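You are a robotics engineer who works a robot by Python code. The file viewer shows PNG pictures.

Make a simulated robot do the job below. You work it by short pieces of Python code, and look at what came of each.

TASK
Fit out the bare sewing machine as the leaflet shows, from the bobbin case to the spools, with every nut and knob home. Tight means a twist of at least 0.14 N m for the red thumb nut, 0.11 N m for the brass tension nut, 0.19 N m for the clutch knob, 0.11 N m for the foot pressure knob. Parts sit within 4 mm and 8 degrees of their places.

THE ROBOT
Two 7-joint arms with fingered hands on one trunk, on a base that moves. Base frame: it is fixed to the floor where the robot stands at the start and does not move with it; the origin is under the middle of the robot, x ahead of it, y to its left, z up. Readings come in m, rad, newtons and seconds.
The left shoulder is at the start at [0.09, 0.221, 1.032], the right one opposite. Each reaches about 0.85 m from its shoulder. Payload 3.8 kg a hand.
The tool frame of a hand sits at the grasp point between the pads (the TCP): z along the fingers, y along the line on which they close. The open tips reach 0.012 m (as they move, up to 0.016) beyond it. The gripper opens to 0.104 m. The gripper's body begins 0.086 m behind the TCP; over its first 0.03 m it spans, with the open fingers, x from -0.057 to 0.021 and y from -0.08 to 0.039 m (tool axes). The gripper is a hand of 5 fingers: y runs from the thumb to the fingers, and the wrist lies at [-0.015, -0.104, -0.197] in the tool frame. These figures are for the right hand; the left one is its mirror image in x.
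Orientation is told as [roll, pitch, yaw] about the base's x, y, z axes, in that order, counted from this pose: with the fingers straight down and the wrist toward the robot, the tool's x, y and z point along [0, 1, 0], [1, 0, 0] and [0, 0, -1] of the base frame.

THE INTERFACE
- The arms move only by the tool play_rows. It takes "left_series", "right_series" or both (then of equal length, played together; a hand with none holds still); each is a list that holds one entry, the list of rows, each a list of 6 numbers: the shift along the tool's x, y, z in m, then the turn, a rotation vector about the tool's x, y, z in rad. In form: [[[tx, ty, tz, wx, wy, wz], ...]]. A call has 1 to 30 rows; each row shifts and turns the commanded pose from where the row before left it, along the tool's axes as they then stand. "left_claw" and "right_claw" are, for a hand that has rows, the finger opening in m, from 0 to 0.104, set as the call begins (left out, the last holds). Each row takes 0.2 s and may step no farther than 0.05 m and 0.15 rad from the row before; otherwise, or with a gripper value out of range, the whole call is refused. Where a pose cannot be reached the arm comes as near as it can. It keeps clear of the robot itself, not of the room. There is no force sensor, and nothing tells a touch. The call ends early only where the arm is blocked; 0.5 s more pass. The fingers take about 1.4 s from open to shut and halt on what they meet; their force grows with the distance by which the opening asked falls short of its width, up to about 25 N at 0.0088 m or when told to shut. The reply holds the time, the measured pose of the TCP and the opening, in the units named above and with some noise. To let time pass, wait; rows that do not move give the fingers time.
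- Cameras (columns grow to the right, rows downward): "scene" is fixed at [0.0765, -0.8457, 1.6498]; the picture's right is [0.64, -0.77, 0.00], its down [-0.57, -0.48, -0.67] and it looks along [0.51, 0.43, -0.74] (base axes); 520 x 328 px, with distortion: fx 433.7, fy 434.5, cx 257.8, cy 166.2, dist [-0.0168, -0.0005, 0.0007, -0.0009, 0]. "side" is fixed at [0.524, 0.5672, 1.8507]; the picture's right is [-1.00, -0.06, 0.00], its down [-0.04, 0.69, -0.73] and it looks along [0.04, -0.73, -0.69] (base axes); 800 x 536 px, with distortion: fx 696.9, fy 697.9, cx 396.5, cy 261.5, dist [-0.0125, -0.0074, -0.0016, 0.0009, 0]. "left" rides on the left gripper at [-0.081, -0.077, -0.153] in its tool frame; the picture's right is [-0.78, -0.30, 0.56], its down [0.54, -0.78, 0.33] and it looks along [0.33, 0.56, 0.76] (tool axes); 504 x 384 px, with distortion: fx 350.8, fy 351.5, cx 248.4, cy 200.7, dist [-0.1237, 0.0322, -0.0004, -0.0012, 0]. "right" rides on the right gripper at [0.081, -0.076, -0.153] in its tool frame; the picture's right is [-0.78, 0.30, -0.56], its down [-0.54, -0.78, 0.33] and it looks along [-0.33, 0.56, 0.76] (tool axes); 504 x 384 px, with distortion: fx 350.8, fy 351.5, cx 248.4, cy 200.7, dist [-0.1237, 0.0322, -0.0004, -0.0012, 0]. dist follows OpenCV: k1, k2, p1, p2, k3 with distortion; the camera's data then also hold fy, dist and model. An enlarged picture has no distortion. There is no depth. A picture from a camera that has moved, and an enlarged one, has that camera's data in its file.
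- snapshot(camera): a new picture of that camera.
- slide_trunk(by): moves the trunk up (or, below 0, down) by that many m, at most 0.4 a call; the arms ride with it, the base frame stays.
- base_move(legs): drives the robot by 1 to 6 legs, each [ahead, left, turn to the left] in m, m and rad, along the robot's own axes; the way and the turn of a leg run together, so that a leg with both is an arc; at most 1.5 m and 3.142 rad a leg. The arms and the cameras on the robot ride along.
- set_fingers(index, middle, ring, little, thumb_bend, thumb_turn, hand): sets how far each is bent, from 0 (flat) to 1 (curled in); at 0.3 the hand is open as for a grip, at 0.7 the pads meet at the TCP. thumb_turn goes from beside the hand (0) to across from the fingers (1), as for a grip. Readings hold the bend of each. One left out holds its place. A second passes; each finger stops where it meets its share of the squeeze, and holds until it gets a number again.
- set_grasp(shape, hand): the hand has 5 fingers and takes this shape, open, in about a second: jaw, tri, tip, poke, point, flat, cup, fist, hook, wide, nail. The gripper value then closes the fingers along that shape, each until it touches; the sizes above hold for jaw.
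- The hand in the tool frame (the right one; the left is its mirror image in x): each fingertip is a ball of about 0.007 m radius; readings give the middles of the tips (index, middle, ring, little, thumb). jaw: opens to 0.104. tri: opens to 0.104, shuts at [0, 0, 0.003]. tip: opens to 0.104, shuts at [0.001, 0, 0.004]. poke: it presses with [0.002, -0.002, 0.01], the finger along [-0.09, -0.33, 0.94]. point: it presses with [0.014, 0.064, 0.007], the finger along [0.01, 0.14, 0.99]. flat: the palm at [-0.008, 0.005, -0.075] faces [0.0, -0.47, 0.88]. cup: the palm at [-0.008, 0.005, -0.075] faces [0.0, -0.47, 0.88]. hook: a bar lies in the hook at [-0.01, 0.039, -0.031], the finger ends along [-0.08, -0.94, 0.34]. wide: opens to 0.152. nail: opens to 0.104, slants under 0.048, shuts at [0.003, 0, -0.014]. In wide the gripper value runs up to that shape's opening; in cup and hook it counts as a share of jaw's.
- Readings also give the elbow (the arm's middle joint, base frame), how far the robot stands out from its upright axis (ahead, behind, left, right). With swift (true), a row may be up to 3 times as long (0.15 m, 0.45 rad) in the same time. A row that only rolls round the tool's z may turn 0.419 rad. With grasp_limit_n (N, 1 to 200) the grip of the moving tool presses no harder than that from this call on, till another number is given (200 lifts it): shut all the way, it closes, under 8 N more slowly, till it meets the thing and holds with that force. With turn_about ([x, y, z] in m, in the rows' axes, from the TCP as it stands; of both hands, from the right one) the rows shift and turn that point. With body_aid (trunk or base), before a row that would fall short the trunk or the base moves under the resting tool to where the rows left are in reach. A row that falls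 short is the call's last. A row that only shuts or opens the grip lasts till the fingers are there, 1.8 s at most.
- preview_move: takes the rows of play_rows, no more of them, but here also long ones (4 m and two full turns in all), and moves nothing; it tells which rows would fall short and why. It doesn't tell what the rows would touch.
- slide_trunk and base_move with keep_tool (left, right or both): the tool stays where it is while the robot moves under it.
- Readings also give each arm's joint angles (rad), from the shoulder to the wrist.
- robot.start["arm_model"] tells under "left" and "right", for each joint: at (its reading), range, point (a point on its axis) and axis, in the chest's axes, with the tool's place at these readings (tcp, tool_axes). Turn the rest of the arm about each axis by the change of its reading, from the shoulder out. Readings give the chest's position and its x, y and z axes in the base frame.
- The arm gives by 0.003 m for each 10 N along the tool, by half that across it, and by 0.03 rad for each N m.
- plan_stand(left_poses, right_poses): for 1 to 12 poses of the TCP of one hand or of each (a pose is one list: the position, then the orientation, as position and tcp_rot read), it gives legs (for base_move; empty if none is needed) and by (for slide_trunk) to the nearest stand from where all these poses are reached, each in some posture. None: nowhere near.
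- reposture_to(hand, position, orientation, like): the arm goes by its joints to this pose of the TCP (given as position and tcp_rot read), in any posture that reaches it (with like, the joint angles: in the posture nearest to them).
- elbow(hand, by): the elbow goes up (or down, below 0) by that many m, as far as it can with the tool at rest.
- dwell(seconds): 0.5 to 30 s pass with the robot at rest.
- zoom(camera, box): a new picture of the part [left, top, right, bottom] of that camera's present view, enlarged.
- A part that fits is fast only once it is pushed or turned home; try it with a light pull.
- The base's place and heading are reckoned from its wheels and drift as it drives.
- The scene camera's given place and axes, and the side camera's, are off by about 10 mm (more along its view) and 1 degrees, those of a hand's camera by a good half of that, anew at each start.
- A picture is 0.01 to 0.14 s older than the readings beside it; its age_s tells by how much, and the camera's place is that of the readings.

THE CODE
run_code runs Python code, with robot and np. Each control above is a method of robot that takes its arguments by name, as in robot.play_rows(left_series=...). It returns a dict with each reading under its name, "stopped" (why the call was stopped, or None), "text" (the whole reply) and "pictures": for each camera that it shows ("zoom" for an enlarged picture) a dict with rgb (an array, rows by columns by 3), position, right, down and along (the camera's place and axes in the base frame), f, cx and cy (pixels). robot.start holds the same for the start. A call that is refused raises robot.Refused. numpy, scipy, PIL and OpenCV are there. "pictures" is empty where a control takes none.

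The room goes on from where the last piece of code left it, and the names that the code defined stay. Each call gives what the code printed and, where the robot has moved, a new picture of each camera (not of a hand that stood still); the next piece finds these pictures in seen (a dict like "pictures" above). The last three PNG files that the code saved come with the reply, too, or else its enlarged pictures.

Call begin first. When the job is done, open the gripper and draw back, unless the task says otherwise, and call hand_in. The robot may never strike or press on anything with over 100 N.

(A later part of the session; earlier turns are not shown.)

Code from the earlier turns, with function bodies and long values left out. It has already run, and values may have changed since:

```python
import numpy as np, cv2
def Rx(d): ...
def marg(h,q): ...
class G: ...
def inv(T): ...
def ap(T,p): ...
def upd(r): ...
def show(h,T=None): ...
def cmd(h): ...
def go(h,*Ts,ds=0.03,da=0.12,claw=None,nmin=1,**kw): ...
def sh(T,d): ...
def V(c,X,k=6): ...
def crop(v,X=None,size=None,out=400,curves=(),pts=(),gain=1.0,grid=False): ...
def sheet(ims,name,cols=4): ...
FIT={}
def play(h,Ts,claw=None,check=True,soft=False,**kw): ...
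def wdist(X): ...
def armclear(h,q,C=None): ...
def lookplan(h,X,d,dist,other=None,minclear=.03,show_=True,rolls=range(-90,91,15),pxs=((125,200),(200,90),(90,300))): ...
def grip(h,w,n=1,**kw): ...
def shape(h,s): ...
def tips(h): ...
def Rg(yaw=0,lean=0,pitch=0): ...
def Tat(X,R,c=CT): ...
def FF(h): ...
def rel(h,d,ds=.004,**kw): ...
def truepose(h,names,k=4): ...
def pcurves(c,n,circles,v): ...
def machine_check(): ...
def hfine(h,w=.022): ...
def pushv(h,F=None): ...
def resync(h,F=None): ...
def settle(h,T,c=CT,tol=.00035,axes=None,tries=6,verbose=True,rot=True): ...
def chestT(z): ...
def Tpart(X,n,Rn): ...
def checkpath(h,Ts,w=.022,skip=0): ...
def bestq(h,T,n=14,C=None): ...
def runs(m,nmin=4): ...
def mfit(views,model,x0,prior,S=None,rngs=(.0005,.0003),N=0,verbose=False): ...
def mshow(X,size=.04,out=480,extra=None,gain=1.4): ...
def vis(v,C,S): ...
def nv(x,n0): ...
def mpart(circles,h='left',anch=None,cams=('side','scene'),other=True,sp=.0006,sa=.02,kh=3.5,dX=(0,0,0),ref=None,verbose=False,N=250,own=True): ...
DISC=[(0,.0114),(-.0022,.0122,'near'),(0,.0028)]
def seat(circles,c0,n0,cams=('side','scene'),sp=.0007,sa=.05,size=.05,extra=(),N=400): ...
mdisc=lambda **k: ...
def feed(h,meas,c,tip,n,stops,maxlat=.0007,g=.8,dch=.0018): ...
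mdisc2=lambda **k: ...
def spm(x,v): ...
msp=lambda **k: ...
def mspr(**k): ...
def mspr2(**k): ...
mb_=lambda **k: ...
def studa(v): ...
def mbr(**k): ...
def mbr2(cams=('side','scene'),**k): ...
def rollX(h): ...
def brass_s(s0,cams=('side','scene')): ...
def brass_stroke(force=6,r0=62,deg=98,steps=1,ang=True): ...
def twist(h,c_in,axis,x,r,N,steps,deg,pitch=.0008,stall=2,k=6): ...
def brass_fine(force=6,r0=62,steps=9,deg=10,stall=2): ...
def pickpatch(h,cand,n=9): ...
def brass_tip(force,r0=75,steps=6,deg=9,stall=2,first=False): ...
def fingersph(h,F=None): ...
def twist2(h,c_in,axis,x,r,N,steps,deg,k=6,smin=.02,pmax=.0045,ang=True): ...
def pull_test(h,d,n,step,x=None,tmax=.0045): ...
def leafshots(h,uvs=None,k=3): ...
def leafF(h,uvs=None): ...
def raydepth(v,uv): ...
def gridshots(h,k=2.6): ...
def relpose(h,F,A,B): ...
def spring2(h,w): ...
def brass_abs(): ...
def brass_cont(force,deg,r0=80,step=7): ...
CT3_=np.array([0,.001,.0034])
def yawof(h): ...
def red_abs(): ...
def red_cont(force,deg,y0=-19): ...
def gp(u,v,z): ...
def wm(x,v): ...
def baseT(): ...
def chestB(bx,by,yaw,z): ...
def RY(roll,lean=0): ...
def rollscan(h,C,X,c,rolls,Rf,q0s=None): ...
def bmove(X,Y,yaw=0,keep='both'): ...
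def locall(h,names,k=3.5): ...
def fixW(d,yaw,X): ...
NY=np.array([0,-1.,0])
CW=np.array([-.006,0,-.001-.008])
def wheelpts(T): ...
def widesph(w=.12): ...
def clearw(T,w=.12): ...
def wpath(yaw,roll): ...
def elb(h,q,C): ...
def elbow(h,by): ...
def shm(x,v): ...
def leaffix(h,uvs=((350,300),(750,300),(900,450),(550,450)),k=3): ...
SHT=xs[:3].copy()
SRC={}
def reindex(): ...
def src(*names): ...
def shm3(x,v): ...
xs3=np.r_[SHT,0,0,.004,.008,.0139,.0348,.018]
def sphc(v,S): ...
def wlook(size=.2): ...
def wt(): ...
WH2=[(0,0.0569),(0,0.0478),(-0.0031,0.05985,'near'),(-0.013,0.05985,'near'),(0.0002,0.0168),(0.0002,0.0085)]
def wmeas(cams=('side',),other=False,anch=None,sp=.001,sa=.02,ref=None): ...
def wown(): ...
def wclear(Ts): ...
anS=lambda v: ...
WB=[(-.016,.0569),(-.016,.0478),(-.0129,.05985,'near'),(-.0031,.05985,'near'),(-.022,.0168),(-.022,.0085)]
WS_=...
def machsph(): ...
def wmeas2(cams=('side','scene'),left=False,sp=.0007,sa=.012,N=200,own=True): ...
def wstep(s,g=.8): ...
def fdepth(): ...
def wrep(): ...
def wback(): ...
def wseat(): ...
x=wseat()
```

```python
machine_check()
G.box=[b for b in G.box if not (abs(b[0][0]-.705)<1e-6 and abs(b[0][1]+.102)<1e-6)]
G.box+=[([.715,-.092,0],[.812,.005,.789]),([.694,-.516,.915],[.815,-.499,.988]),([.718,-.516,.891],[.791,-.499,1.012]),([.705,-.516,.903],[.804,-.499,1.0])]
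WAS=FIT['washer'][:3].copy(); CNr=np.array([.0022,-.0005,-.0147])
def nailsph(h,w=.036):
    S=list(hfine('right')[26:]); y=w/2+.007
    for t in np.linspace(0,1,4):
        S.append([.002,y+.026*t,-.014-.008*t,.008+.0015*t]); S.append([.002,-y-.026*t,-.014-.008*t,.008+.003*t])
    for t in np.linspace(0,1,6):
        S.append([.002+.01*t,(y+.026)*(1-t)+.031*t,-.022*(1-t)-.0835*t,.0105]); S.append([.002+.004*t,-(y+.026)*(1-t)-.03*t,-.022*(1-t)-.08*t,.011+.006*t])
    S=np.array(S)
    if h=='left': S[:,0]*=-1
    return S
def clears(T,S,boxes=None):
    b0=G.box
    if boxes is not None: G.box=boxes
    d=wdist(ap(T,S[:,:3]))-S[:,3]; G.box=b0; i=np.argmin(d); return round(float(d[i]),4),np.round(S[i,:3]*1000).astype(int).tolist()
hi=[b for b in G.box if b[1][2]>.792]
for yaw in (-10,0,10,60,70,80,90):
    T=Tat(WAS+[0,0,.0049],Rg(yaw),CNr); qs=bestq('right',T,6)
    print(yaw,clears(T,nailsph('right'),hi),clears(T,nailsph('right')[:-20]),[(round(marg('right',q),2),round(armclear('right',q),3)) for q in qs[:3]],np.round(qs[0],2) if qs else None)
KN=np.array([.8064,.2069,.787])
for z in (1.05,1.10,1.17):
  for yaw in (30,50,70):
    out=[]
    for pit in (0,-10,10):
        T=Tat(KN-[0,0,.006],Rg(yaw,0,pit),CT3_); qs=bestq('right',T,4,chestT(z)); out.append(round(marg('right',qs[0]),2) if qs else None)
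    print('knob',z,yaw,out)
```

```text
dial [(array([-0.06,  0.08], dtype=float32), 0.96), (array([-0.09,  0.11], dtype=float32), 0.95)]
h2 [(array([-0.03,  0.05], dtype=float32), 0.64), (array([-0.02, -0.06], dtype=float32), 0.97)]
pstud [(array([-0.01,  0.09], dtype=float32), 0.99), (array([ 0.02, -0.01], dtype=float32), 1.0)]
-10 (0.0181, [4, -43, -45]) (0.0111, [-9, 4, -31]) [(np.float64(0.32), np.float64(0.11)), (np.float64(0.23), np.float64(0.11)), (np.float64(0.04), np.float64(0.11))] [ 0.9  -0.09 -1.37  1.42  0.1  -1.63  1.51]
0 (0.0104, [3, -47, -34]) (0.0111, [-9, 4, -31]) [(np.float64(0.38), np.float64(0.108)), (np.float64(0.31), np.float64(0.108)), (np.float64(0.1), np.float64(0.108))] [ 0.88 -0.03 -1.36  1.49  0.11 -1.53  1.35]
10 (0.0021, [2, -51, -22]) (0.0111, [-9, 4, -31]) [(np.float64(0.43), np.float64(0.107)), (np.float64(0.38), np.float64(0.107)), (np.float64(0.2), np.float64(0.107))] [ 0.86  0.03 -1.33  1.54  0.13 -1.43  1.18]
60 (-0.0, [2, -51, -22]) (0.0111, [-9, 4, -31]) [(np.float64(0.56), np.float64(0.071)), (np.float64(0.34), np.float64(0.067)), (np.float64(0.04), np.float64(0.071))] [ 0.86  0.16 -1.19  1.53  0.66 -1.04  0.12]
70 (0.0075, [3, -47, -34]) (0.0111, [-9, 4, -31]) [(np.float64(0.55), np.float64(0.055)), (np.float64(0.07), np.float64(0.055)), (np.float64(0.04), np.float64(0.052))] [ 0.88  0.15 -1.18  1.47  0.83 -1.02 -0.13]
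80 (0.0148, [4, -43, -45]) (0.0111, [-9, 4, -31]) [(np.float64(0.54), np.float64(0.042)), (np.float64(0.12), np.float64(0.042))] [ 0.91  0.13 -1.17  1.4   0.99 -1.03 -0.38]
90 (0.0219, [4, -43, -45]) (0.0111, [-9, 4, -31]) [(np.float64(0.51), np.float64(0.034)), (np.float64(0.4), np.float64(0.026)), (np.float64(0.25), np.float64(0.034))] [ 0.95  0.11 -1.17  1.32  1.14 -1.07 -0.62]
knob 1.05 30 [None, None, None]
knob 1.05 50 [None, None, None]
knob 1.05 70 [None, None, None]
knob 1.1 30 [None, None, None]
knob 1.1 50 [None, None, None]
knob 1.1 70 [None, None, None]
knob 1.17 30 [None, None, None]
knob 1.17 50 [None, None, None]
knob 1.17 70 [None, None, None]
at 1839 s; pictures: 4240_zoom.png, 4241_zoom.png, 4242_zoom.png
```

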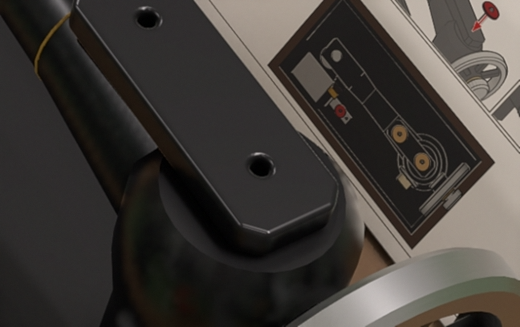

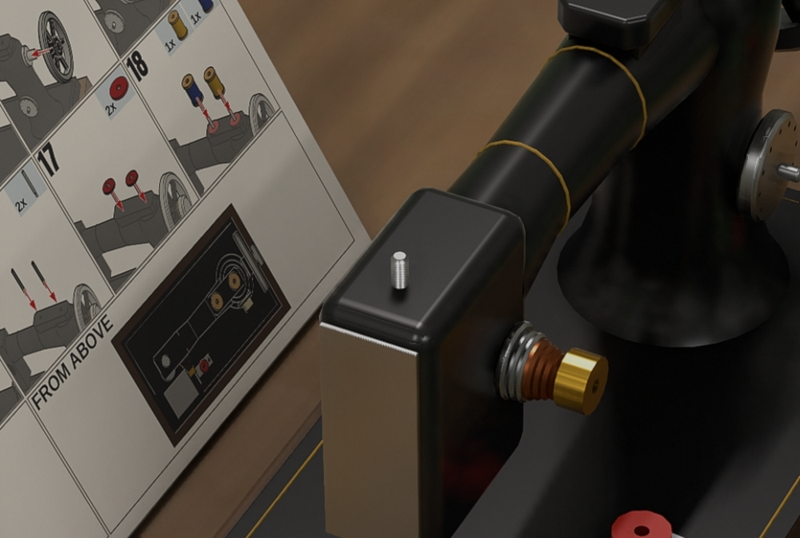

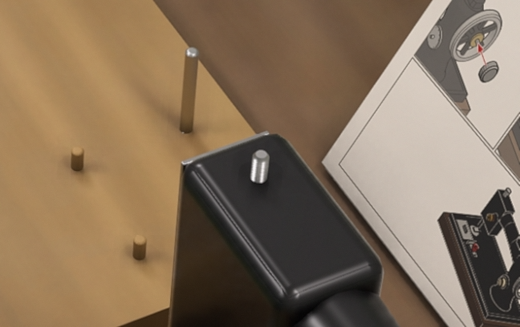

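```python
go('right',Tat([.7535,-.60,.98],RY(10),CW))
shape('right','nail'); grip('right',.036,n=2,grasp_limit_n=5); t=np.array(G.r['right_fingertips']); print(tips('right'),G.r['right_grip_width'])
CNr=(t[0]+t[4])/2; print(CNr)
def over(X,yaw,z=1.09): 
    return [Tat([.74,-.60,1.05],Rx(65)@Rg(0),CW),Tat([.72,-.50,1.10],Rx(45)@Rg(5),CW),Tat([.71,-.33,z],Rx(20)@Rg(15),CW),Tat([.69,-.08,1.04],Rg(yaw*.65),CW)]
Tw=Tat(WAS+[0,0,.0049],Rg(82),CNr)
rt=over(WAS,82)+[sh(Tw,[0,0,.06])]
checkpath('right',rt,w=.036)
```

```text
[[1.9, 24.5, -12.9], [-8.9, -3.4, -48.4], [-25.2, -6.7, -54.7], [-36.8, -7.3, -62.0], [2.0, -26.3, -16.1]] 0.0349
[ 0.0019 -0.0009 -0.0145]
marg 0.24 clear (0.0313, [0, -25, 4]) arm 0.053 hh 0.112 [ 0.91  0.1  -1.03  1.49  0.97 -1.22 -0.39]
at 1844 s; pictures: scene, right, side
```

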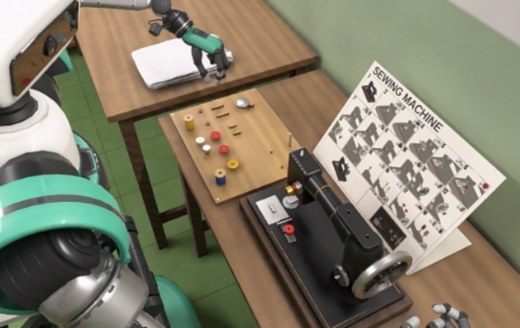

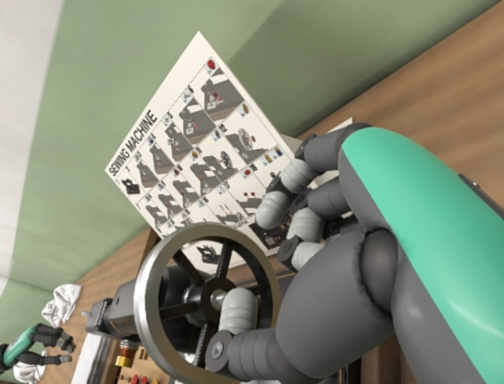

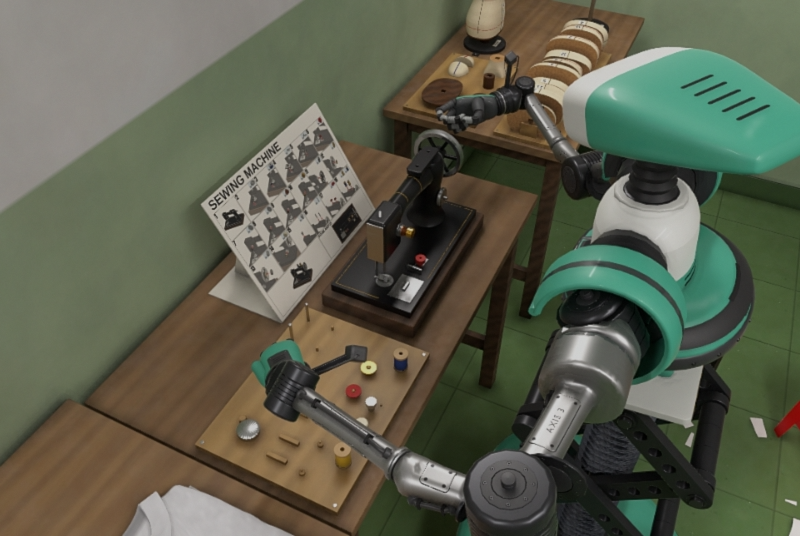

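```python
go('right',*rt); print(show('right'))
import types
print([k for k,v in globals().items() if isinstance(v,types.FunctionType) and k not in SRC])
for w in (.032,.036):
    grip('right',w,n=2); upd(robot.dwell(seconds=.7)); print(w,G.r['right_grip_width'],tips('right')[0],tips('right')[4])
```

```text
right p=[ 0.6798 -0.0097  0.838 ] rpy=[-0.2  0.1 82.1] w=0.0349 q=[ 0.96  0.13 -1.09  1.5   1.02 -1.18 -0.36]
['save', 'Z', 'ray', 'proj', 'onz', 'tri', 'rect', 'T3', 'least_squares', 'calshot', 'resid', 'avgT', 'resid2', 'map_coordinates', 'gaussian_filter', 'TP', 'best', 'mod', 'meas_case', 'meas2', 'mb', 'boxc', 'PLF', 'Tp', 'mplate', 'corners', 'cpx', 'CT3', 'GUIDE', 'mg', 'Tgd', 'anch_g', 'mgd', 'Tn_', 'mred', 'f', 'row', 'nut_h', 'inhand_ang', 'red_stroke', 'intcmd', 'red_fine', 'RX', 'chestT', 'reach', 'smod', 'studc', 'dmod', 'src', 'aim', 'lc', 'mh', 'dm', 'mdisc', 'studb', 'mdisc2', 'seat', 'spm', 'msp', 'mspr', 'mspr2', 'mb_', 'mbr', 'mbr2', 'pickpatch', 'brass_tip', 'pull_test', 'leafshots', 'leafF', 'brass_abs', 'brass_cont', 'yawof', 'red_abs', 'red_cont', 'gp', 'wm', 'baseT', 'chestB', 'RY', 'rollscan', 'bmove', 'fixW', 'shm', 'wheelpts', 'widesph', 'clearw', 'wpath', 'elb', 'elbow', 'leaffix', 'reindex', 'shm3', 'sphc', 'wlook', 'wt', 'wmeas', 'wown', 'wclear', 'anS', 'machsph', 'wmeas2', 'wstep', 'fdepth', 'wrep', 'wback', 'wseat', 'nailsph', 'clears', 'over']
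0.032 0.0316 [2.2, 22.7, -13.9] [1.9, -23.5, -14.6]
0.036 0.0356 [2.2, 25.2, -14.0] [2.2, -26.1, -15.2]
at 1853 s; pictures: scene, right, side
```

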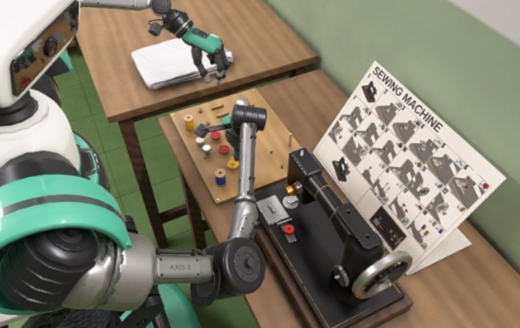

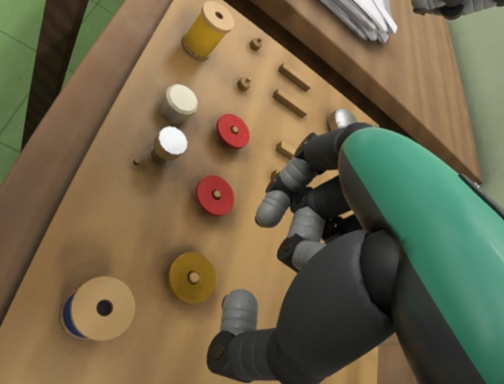

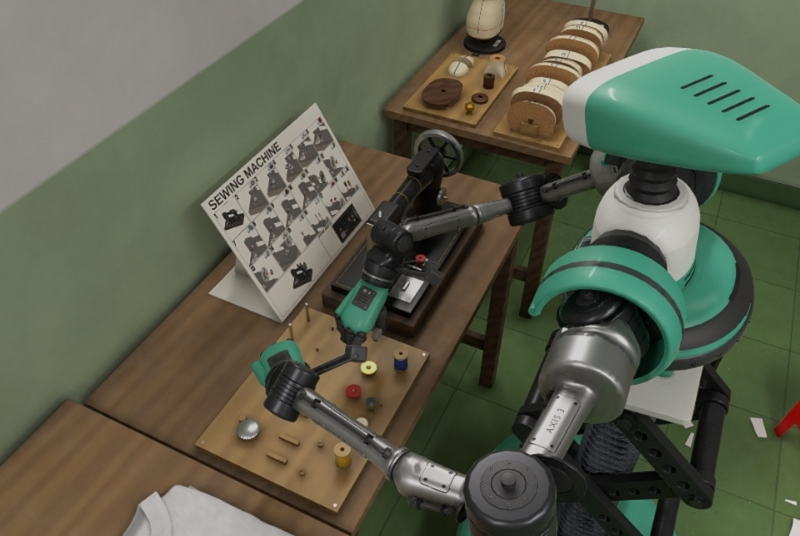

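```python
CNr=np.array([.0022,-.0005,-.0145]); Tw=Tat(WAS+[0,0,.0049],Rg(82),CNr)
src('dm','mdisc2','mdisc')
for d in ([.7,-.6,-.35],[.4,-.8,-.4],[-.3,-.85,-.4],[-.6,-.7,-.4],[0,-.9,-.4]):
    for dist in (.25,.32):
        print(d,dist,end=' '); T=lookplan('left',WAS,d,dist,other=Tw)
```

```text
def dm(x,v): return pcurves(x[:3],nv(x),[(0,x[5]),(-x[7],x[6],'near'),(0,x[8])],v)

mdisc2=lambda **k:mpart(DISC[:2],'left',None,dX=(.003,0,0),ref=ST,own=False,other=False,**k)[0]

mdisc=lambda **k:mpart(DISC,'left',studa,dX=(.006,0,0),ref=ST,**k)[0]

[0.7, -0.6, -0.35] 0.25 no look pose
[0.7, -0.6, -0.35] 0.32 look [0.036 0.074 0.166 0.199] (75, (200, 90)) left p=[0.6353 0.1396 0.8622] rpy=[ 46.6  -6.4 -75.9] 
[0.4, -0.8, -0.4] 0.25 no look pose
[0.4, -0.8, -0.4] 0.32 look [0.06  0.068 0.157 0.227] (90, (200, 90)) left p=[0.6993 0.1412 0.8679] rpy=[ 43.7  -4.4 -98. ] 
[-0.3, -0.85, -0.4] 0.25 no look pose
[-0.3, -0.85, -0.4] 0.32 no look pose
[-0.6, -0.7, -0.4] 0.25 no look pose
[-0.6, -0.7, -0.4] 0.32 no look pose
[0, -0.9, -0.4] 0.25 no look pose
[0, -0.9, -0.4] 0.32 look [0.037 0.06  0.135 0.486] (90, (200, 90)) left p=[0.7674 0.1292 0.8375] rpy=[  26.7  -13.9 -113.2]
at 1853 s; pictures: none, as the robot has not moved
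```

```python
T=lookplan('left',WAS,[.6,-.7,-.37],.33,other=Tw,minclear=.035)
rt=[sh(T,[0,0,.05]),T]; ok=checkpath('left',rt,w=.012)
print(DISC)
```

```text
look [0.052 0.08  0.168 0.263] (90, (200, 90)) left p=[0.6532 0.1432 0.8809] rpy=[ 52.8  -0.4 -88.4] 
marg 0.2 clear (0.0585, [0, -13, 4]) arm 0.168 hh 0.054 [ 1.57  1.86 -2.01  2.24  2.54 -0.25 -2.57]
[(0, 0.0114), (-0.0022, 0.0122, 'near'), (0, 0.0028)]
at 1853 s; pictures: none, as the robot has not moved
```

```python
go('left',*rt); print(show('left'))
go('right',sh(Tw,[0,0,.03]),ds=.012)
F,e=truepose('right',['washer','felt1','blue','press'],k=3.5); G.e=e[:3]
go('right',sh(Tw,-G.e+[0,0,.012]),ds=.006); settle('right',sh(Tw,-G.e+[0,0,.012]),c=CNr,tol=.0005,tries=3)
def nlook(h,X,size=.08,out=640,cams=('left','right','side')):
    ims=[]
    for c in cams:
        v=V(c,X,3 if c==h else 6 if c in G.FC else 5); ims.append(crop(v,X,size,out,gain=1.3))
    return ims
sheet(nlook('right',WAS+[0,0,.006]),'a.png',3)
```

```text
left p=[0.6504 0.1433 0.8777] rpy=[ 52.6  -0.5 -88.2] w=0.0106 q=[ 1.62  1.87 -2.05  2.24  2.48 -0.26 -2.52]
  loc [0.14 0.07 0.03] [-0.03  0.14 -0.03] [(41, 72), (70, 72), (65, 71), (57, 72)]
settled 1 [-0.22 -0.18 -0.3 ] [-0.1  -0.16 -0.05]
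at 1860 s; pictures: scene, right, left, side, a.png
```

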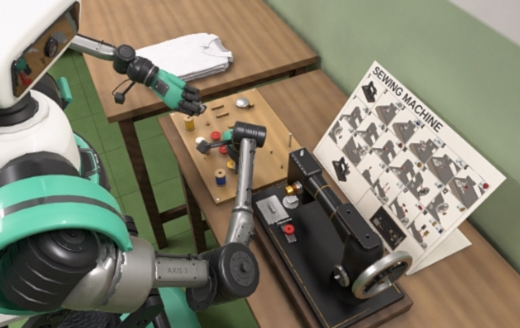

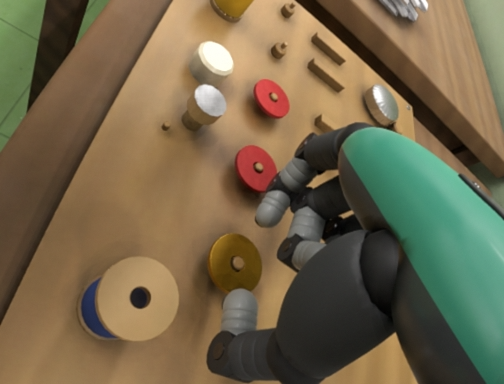

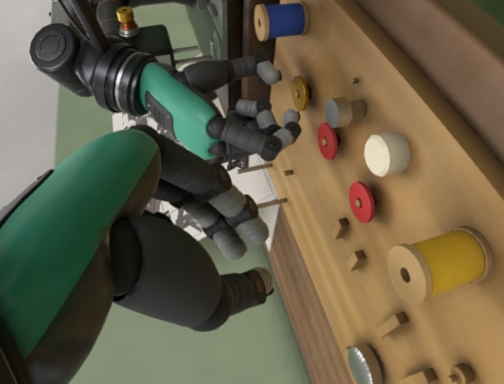

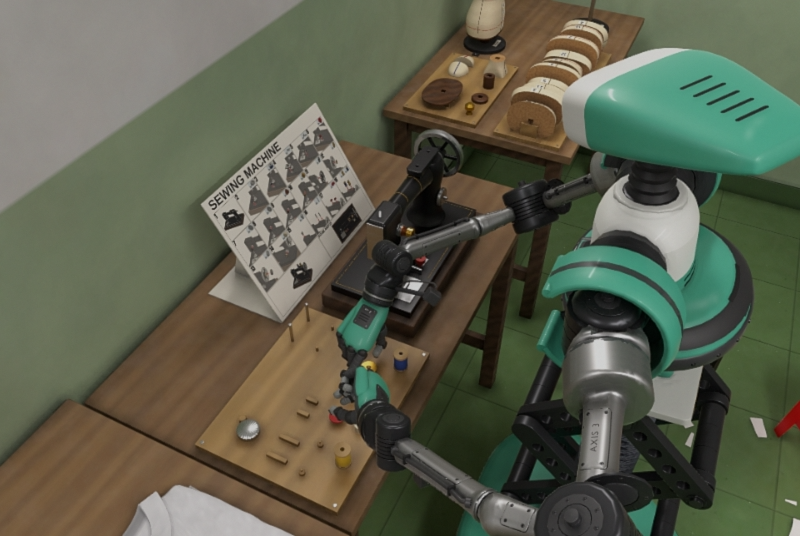

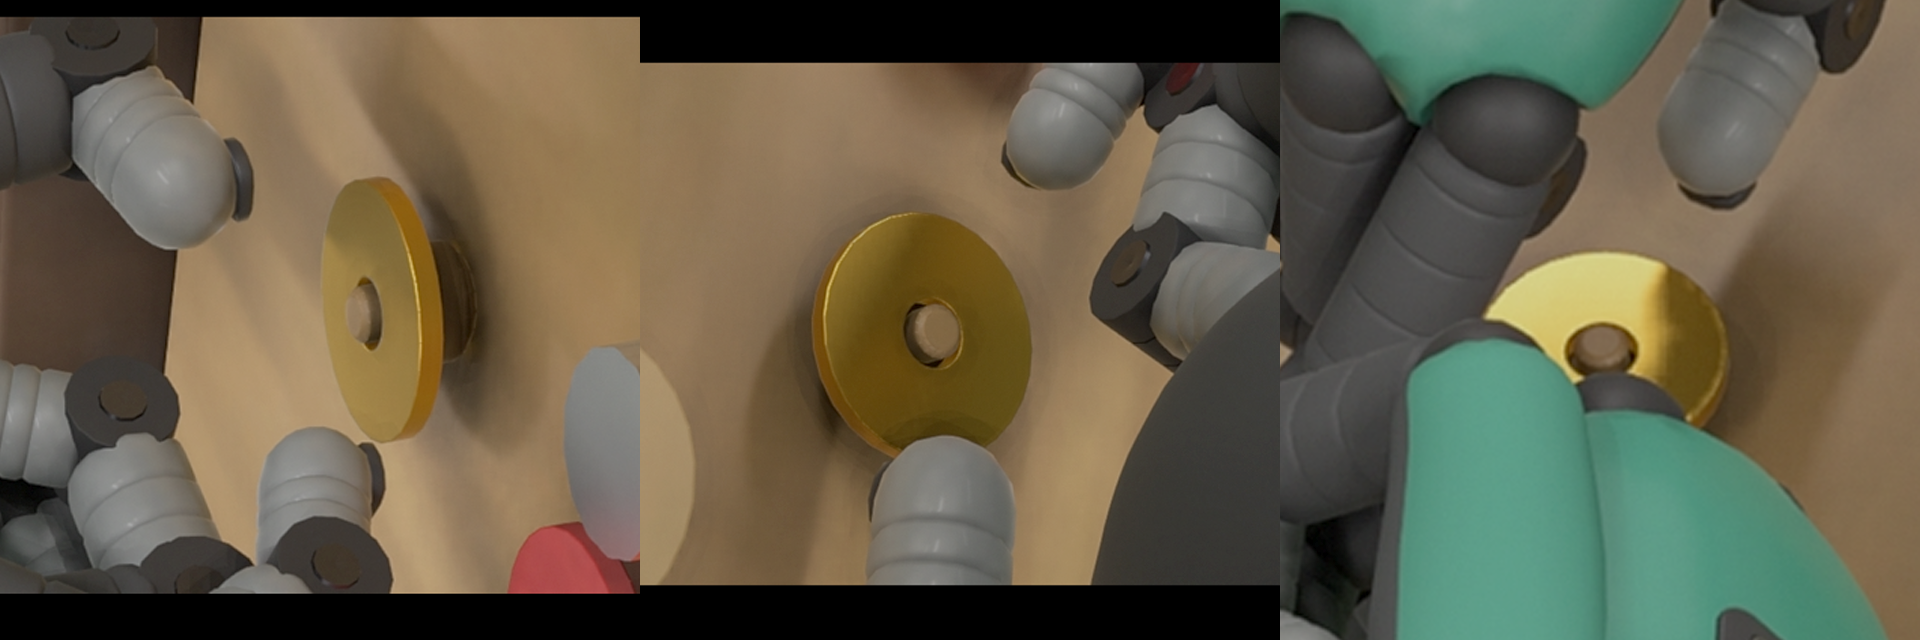

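```python
grip('right',.033,n=2); upd(robot.dwell(seconds=.5)); t=np.array(G.r['right_fingertips']); print(tips('right')[0],tips('right')[4]); CNr=(t[0]+t[4])/2
Tw=Tat(WAS+[0,0,.0049],Rg(82,0,0),CNr)
go('right',sh(Tw,-G.e+[0,0,.002]),ds=.004); F=settle('right',sh(Tw,-G.e),c=CNr,tol=.0003,tries=6)
F,e=truepose('right',['washer','blue','press'],k=3.5); t=np.array(G.r['right_fingertips']); print(np.round((ap(F,t[[0,4]])-WAS)*1000,1))
sheet(nlook('right',WAS+[0,0,.003],.07),'a.png',3)
```

```text
[1.3, 23.1, -13.9] [1.5, -25.4, -15.0]
settled 6 [-0.02 -0.28 -0.53] [-0.09 -0.2   0.  ]
  loc [ 0.3  -0.12  0.72] [ 0.04  0.03 -0.03] [(40, 64), (64, 70), (59, 72)]
[[  3.6  23.5   4.5]
 [ -3.3 -24.5   5.6]]
at 1865 s; pictures: scene, right, side, a.png
```

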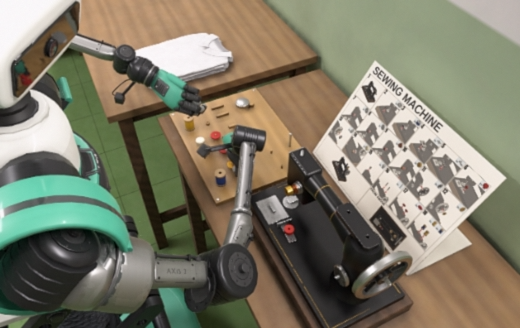

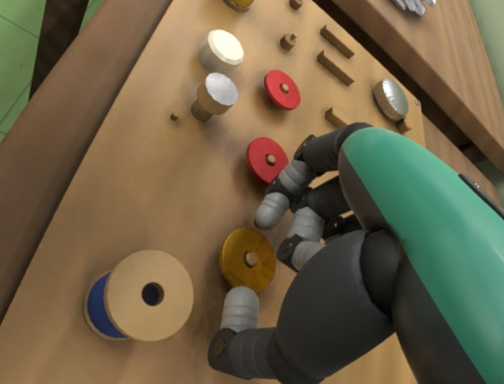

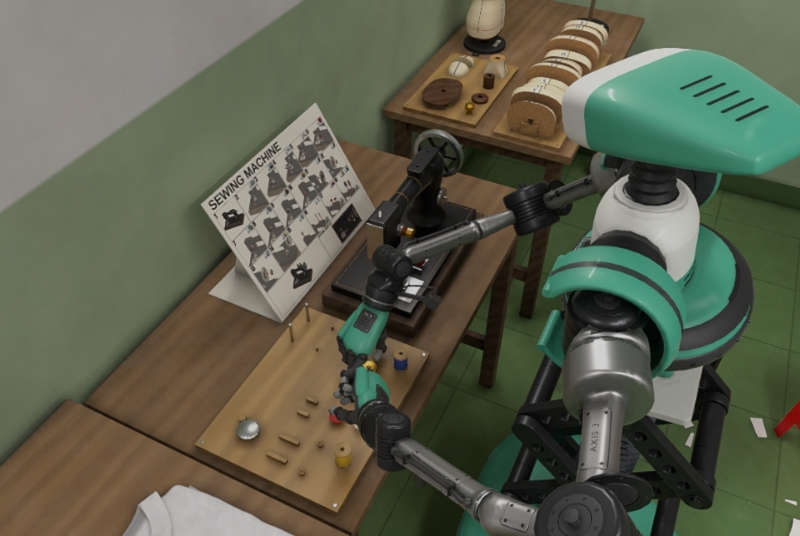

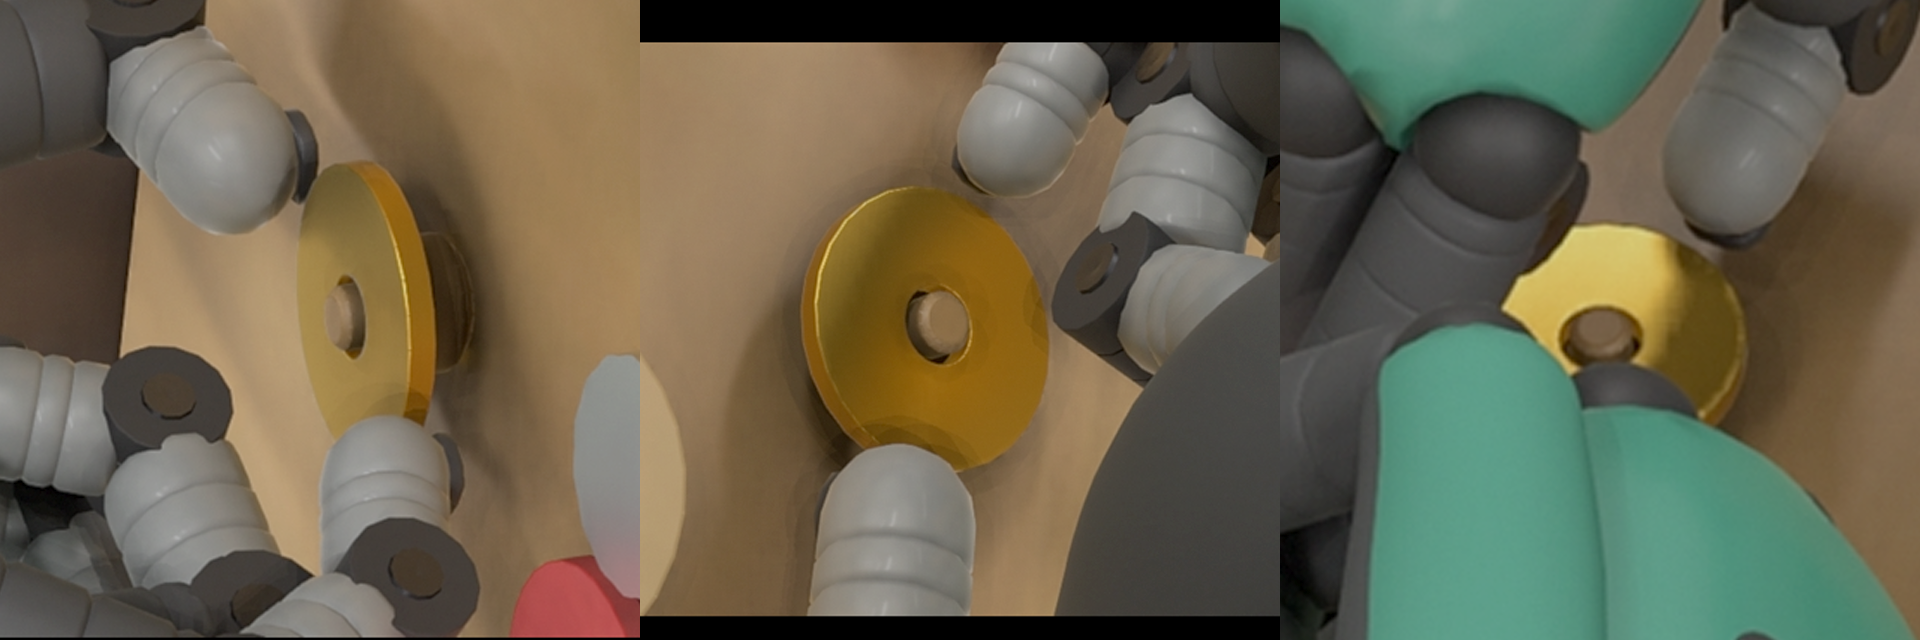

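```python
WASH=[(0,.0156),(-.003,.0159,'near'),(0,.0046)]
grip('right',0.0,grasp_limit_n=5); upd(robot.dwell(seconds=.6)); print(G.r['right_grip_width'],tips('right')[0],tips('right')[4])
G.ch=ap(inv(FF('right')),WAS); G.nh=np.array([0,0,-1.])
def mwas(cams=(),other=False,**k): return mpart(WASH,'right',None,cams=cams,other=other,**k)[0]
c=mwas(ref=WAS,cams=('side',)); ims=nlook('right',WAS+[0,0,.003],.07)
sheet(ims+mshow(c,.07,640),'a.png',3)
```

```text
0.025 [2.2, 18.6, -14.2] [2.4, -21.3, -15.2]
  rel [-0.88 -0.04 -0.24] n [-0.008  0.021  1.   ] inhand [ 2.2 -1.  -9.3] 0.025
at 1867 s; pictures: scene, right, side, a.png
```

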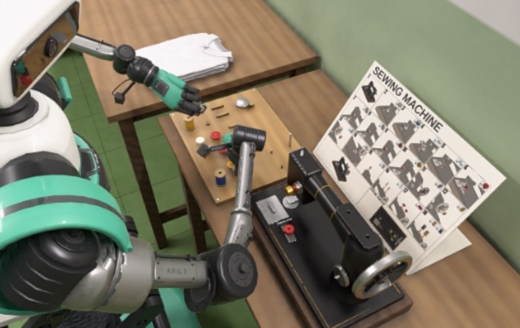

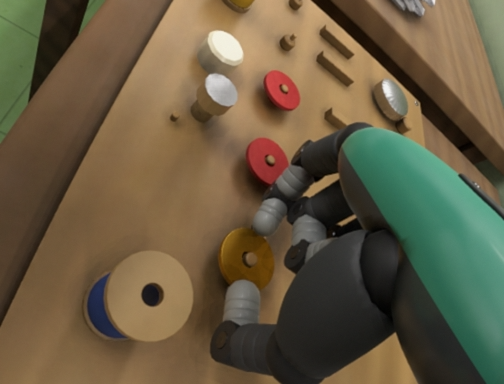

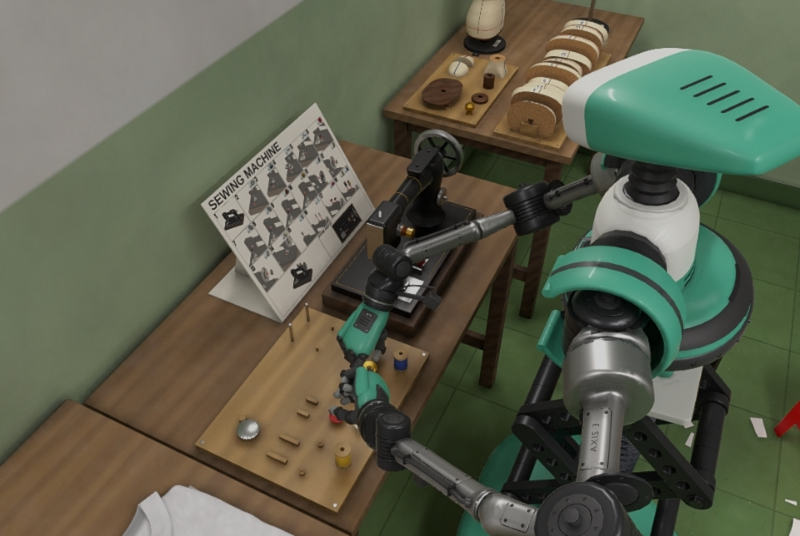

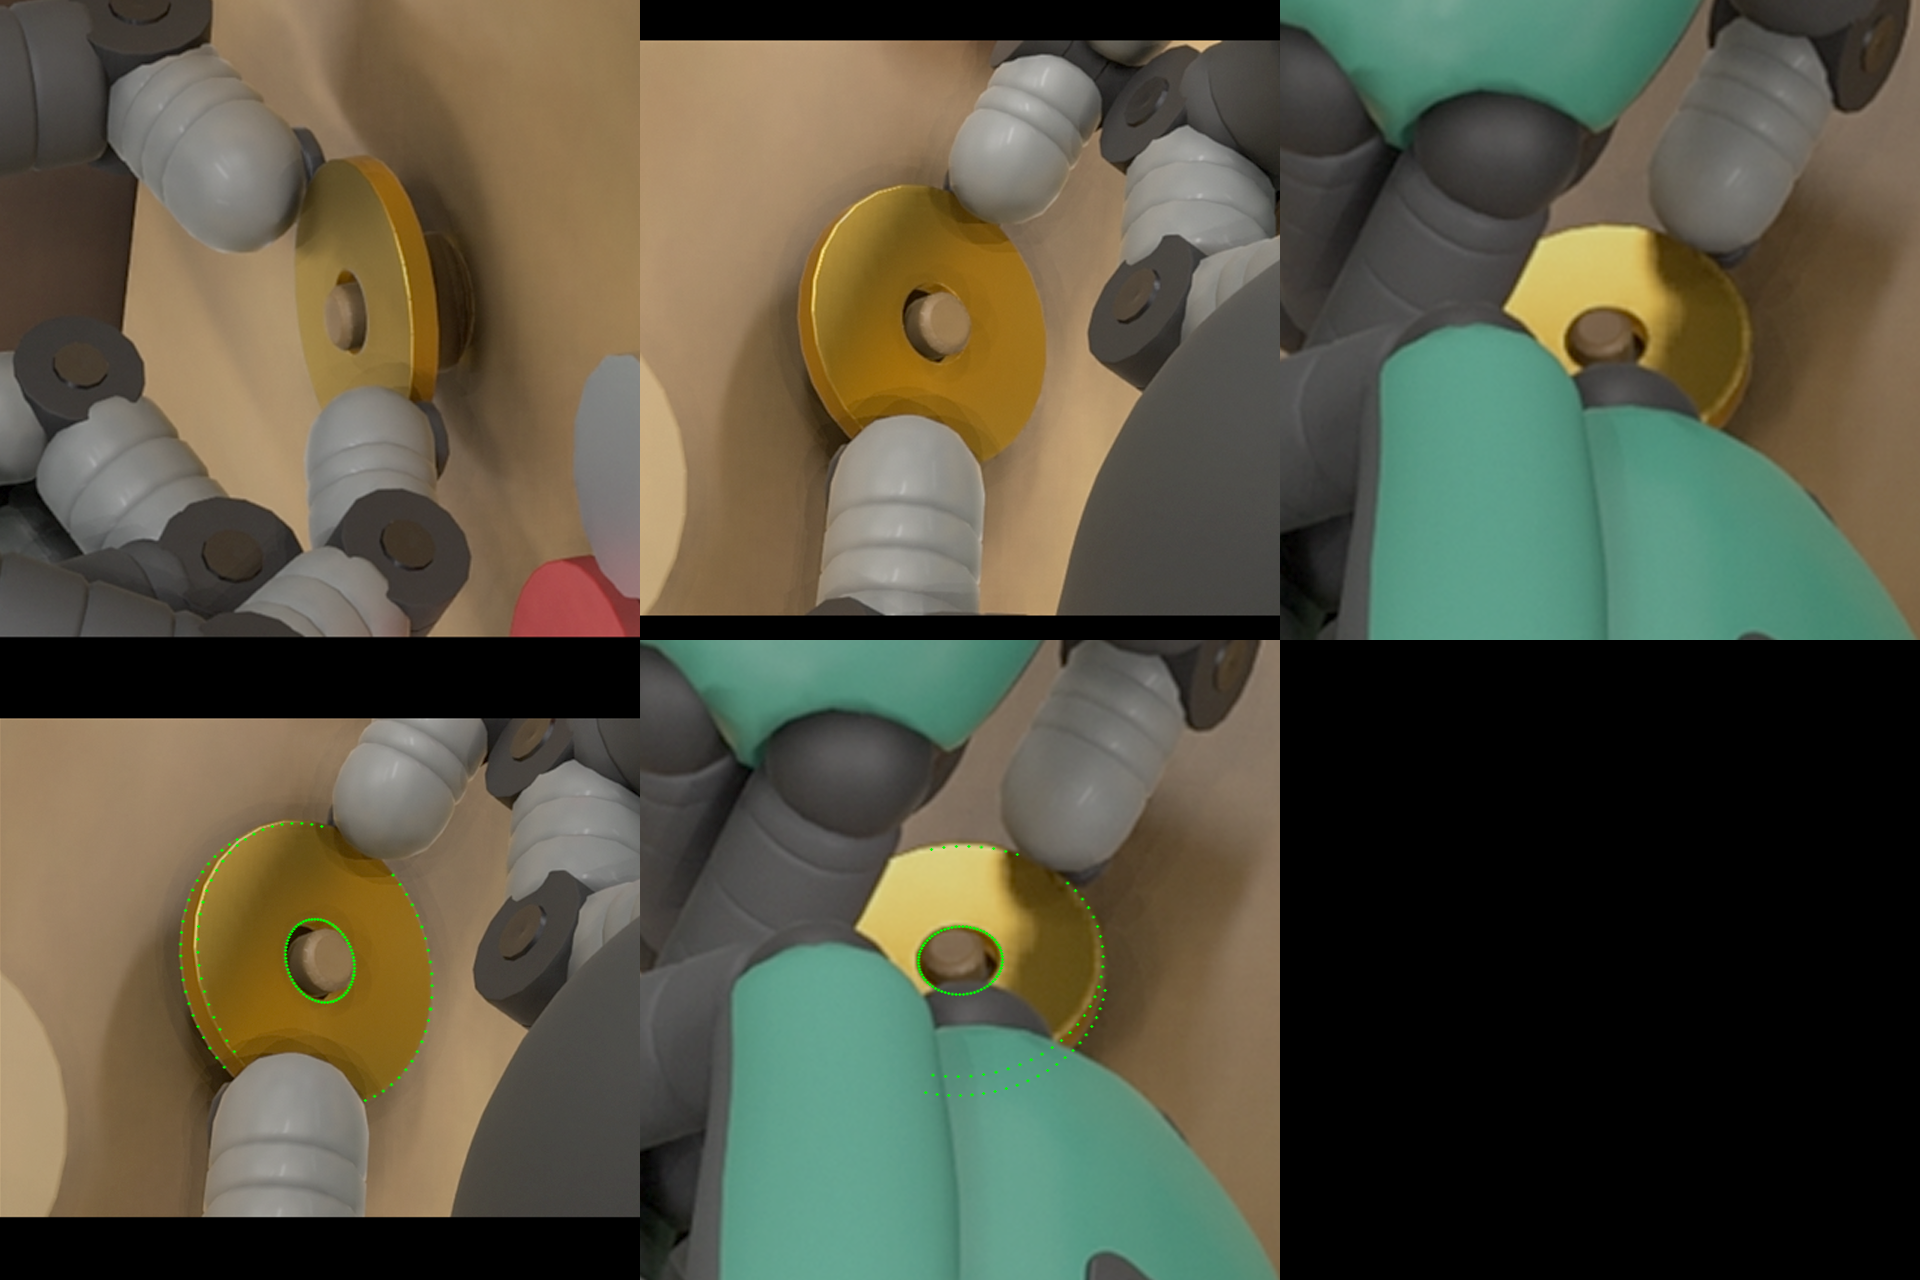

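```python
rel('right',[0,0,.003],ds=.0015); c=mwas(ref=WAS); print(np.round(G.nh,3))
upd(robot.dwell(seconds=4)); c=mwas(ref=WAS); print(np.round(G.nh,3),tips('right')[0],tips('right')[4])
sheet(nlook('right',c,.07),'a.png',3)
```

```text
rel [-1.95 -0.27  2.7 ] n [-0.027  0.044  0.999] inhand [ 3.2 -1.2 -9.7] 0.024
[ 0.029  0.039 -0.999]
  rel [-2.12 -0.38  3.03] n [-0.021  0.038  0.999] inhand [  3.4  -1.4 -10.1] 0.0243
[ 0.022  0.033 -0.999] [2.7, 19.9, -13.0] [1.7, -21.0, -14.7]
at 1872 s; pictures: scene, side, a.png
```

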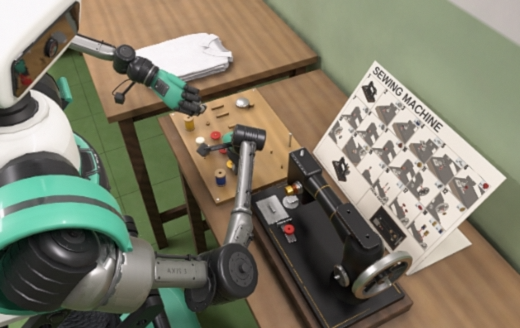

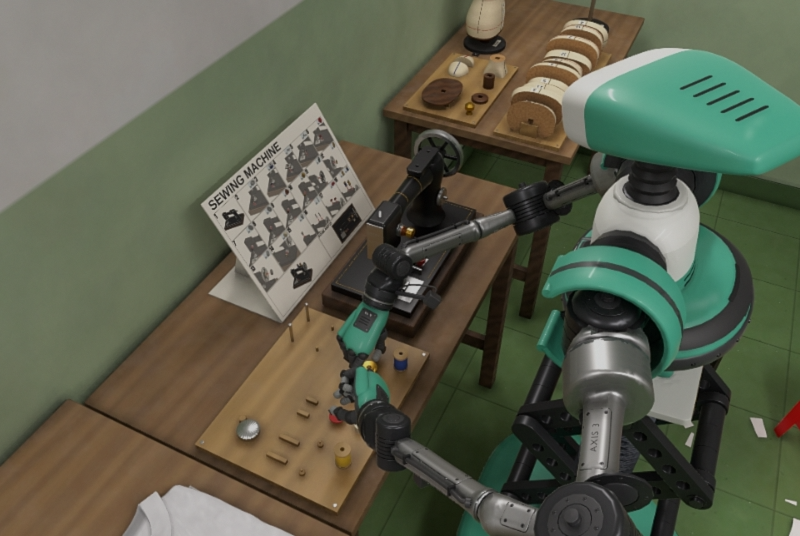

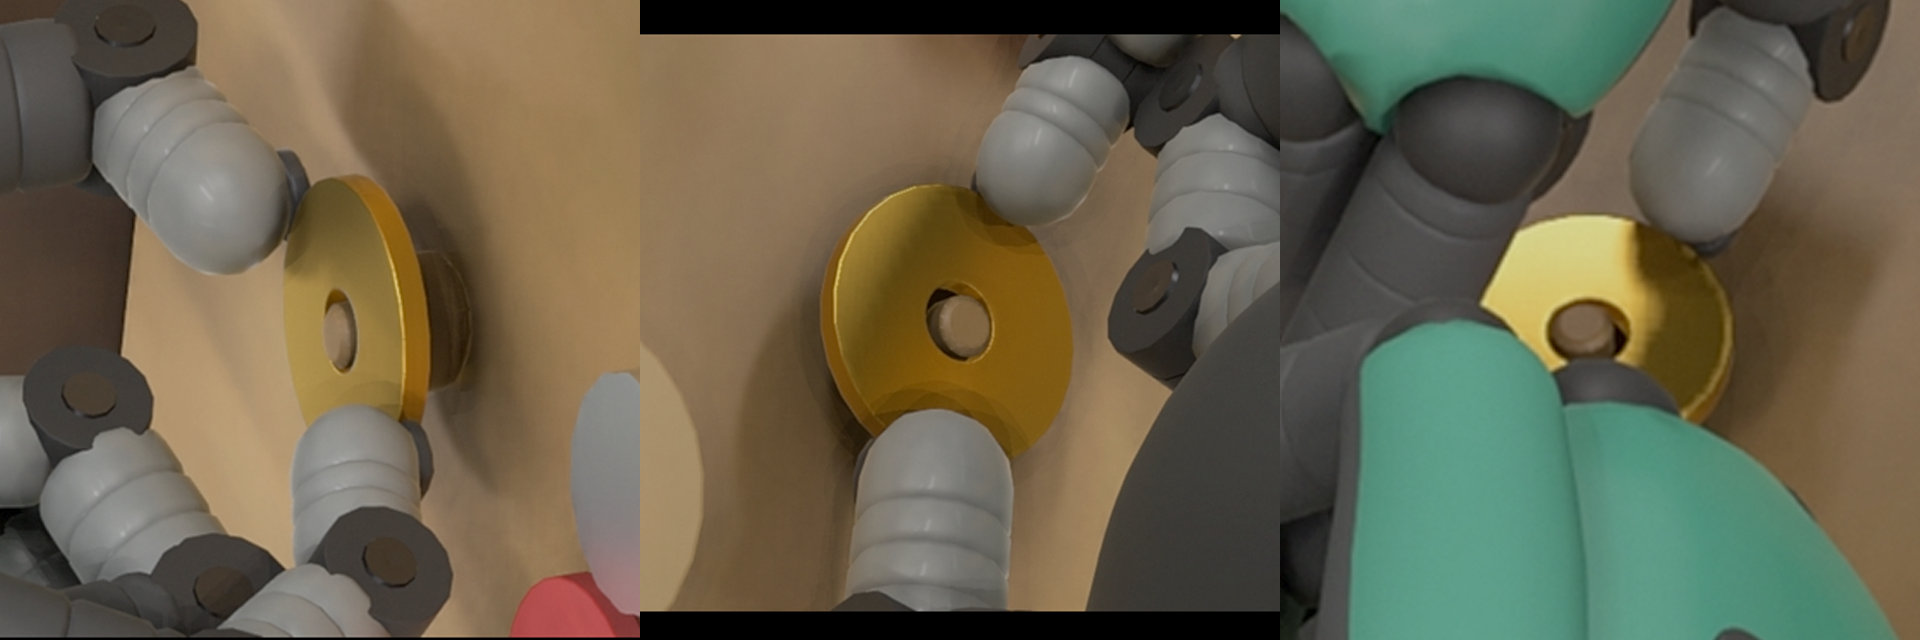

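```python
rel('right',[0,0,.02],ds=.004); upd(robot.dwell(seconds=1.5))
G.ch=np.array([.0024,-.001,-.0095]); c=mwas(ref=WAS,cams=('side',)); print(np.round(G.nh,3))
Tf=Tpart(SHT+NY*.03,NY,RY(10))
rt=[sh(cmd('right'),[0,0,.05])]+over(WAS,82)[::-1]+[Tf]
assert checkpath('right',rt,w=.03,skip=.02)
go('right',*rt[:3],ds=.025,da=.1); c=mwas(); print(np.round(G.nh,3))
```

```text
rel [-1.3   0.37 21.38] n [-0.058  0.035  0.998] inhand [ 2.5 -0.4 -8.2] 0.0243
[ 0.058  0.026 -0.998]
marg 0.34 clear (0.0127, [0, -22, 4]) arm 0.049 hh 0.051 [ 0.43  0.53  0.5   1.13  1.79 -1.54  0.27]
  rel [ 706.89 -322.   1092.1 ] n [-0.03  -0.182  0.983] inhand [ 2.6 -1.  -8.3] 0.0242
[ 0.169  0.012 -0.986]
at 1879 s; pictures: scene, right, side, 4328_zoom.png, 4329_zoom.png, 4333_zoom.png
```

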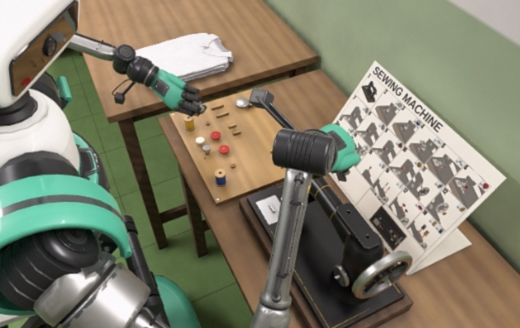

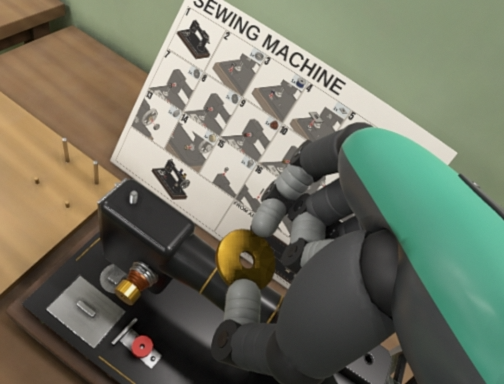

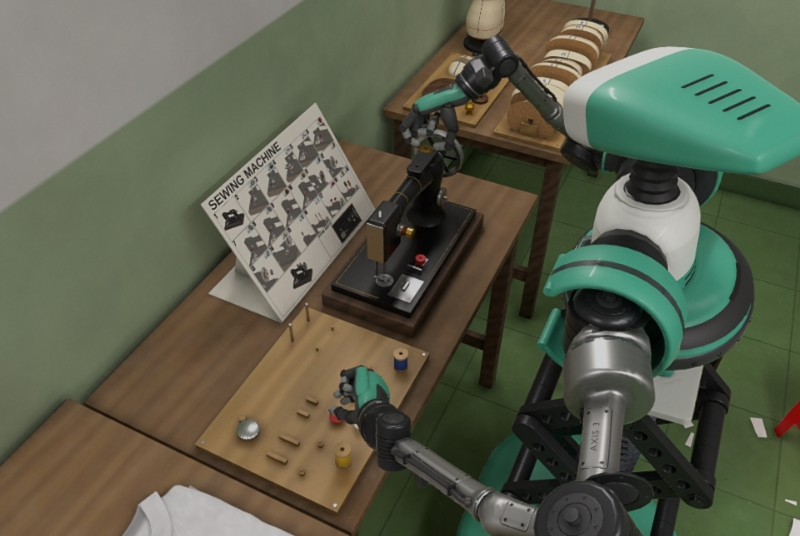

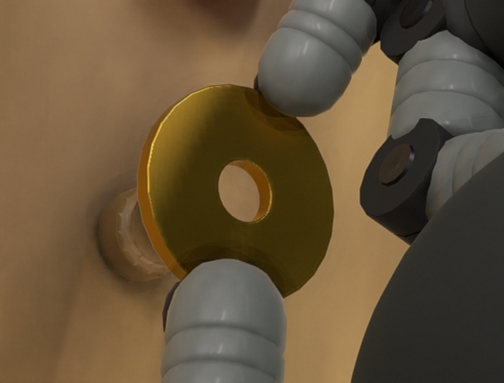

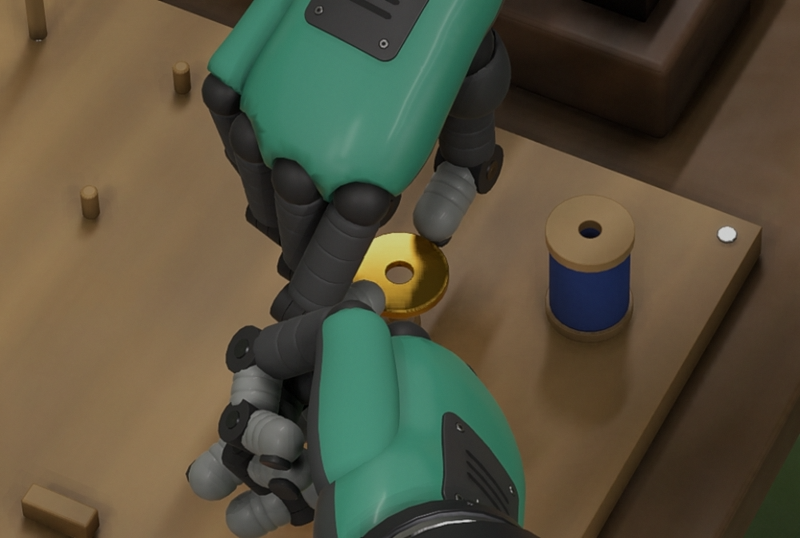

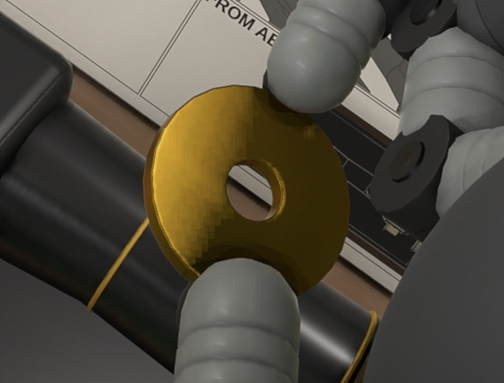

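```python
Tf=Tpart(SHT+NY*.025,NY,RY(10))
go('right',*rt[3:-1],Tf,ds=.025,da=.1)
WF=SHT-NY*.0139
def anW(v): return [C[i:j] for C in pcurves(WF,NY,[(0,.0168),(0,.0478),(0,.0569),(-.0031,.05985,'near')],v) for i,j in runs(vis(v,C,fingersph('right')))]
def mw2(**k): 
    c=mpart(WASH,'right',None,cams=('scene',),other=False,ref=SHT,sa=.05,sp=.0008,**k)[0]; print('    nh',np.round(G.nh,3)); return c
c=mw2(); sheet(mshow(c+[0,.012,0],.08,640,extra=lambda v:shm3(xs3,v)[:2])+[crop(V('side',c),c,.08,640)],'a.png',3); print(np.round(G.r['right_joint angles'],2))
```

```text
rel [  0.53 -23.35  -1.13] n [-0.035 -0.999  0.013] inhand [ 3.3 -1.5 -8.9] 0.0242
    nh [ 0.178 -0.023 -0.984]
[ 0.43  0.48  0.53  1.09  1.82 -1.55  0.28]
at 1883 s; pictures: scene, right, side, a.png
```

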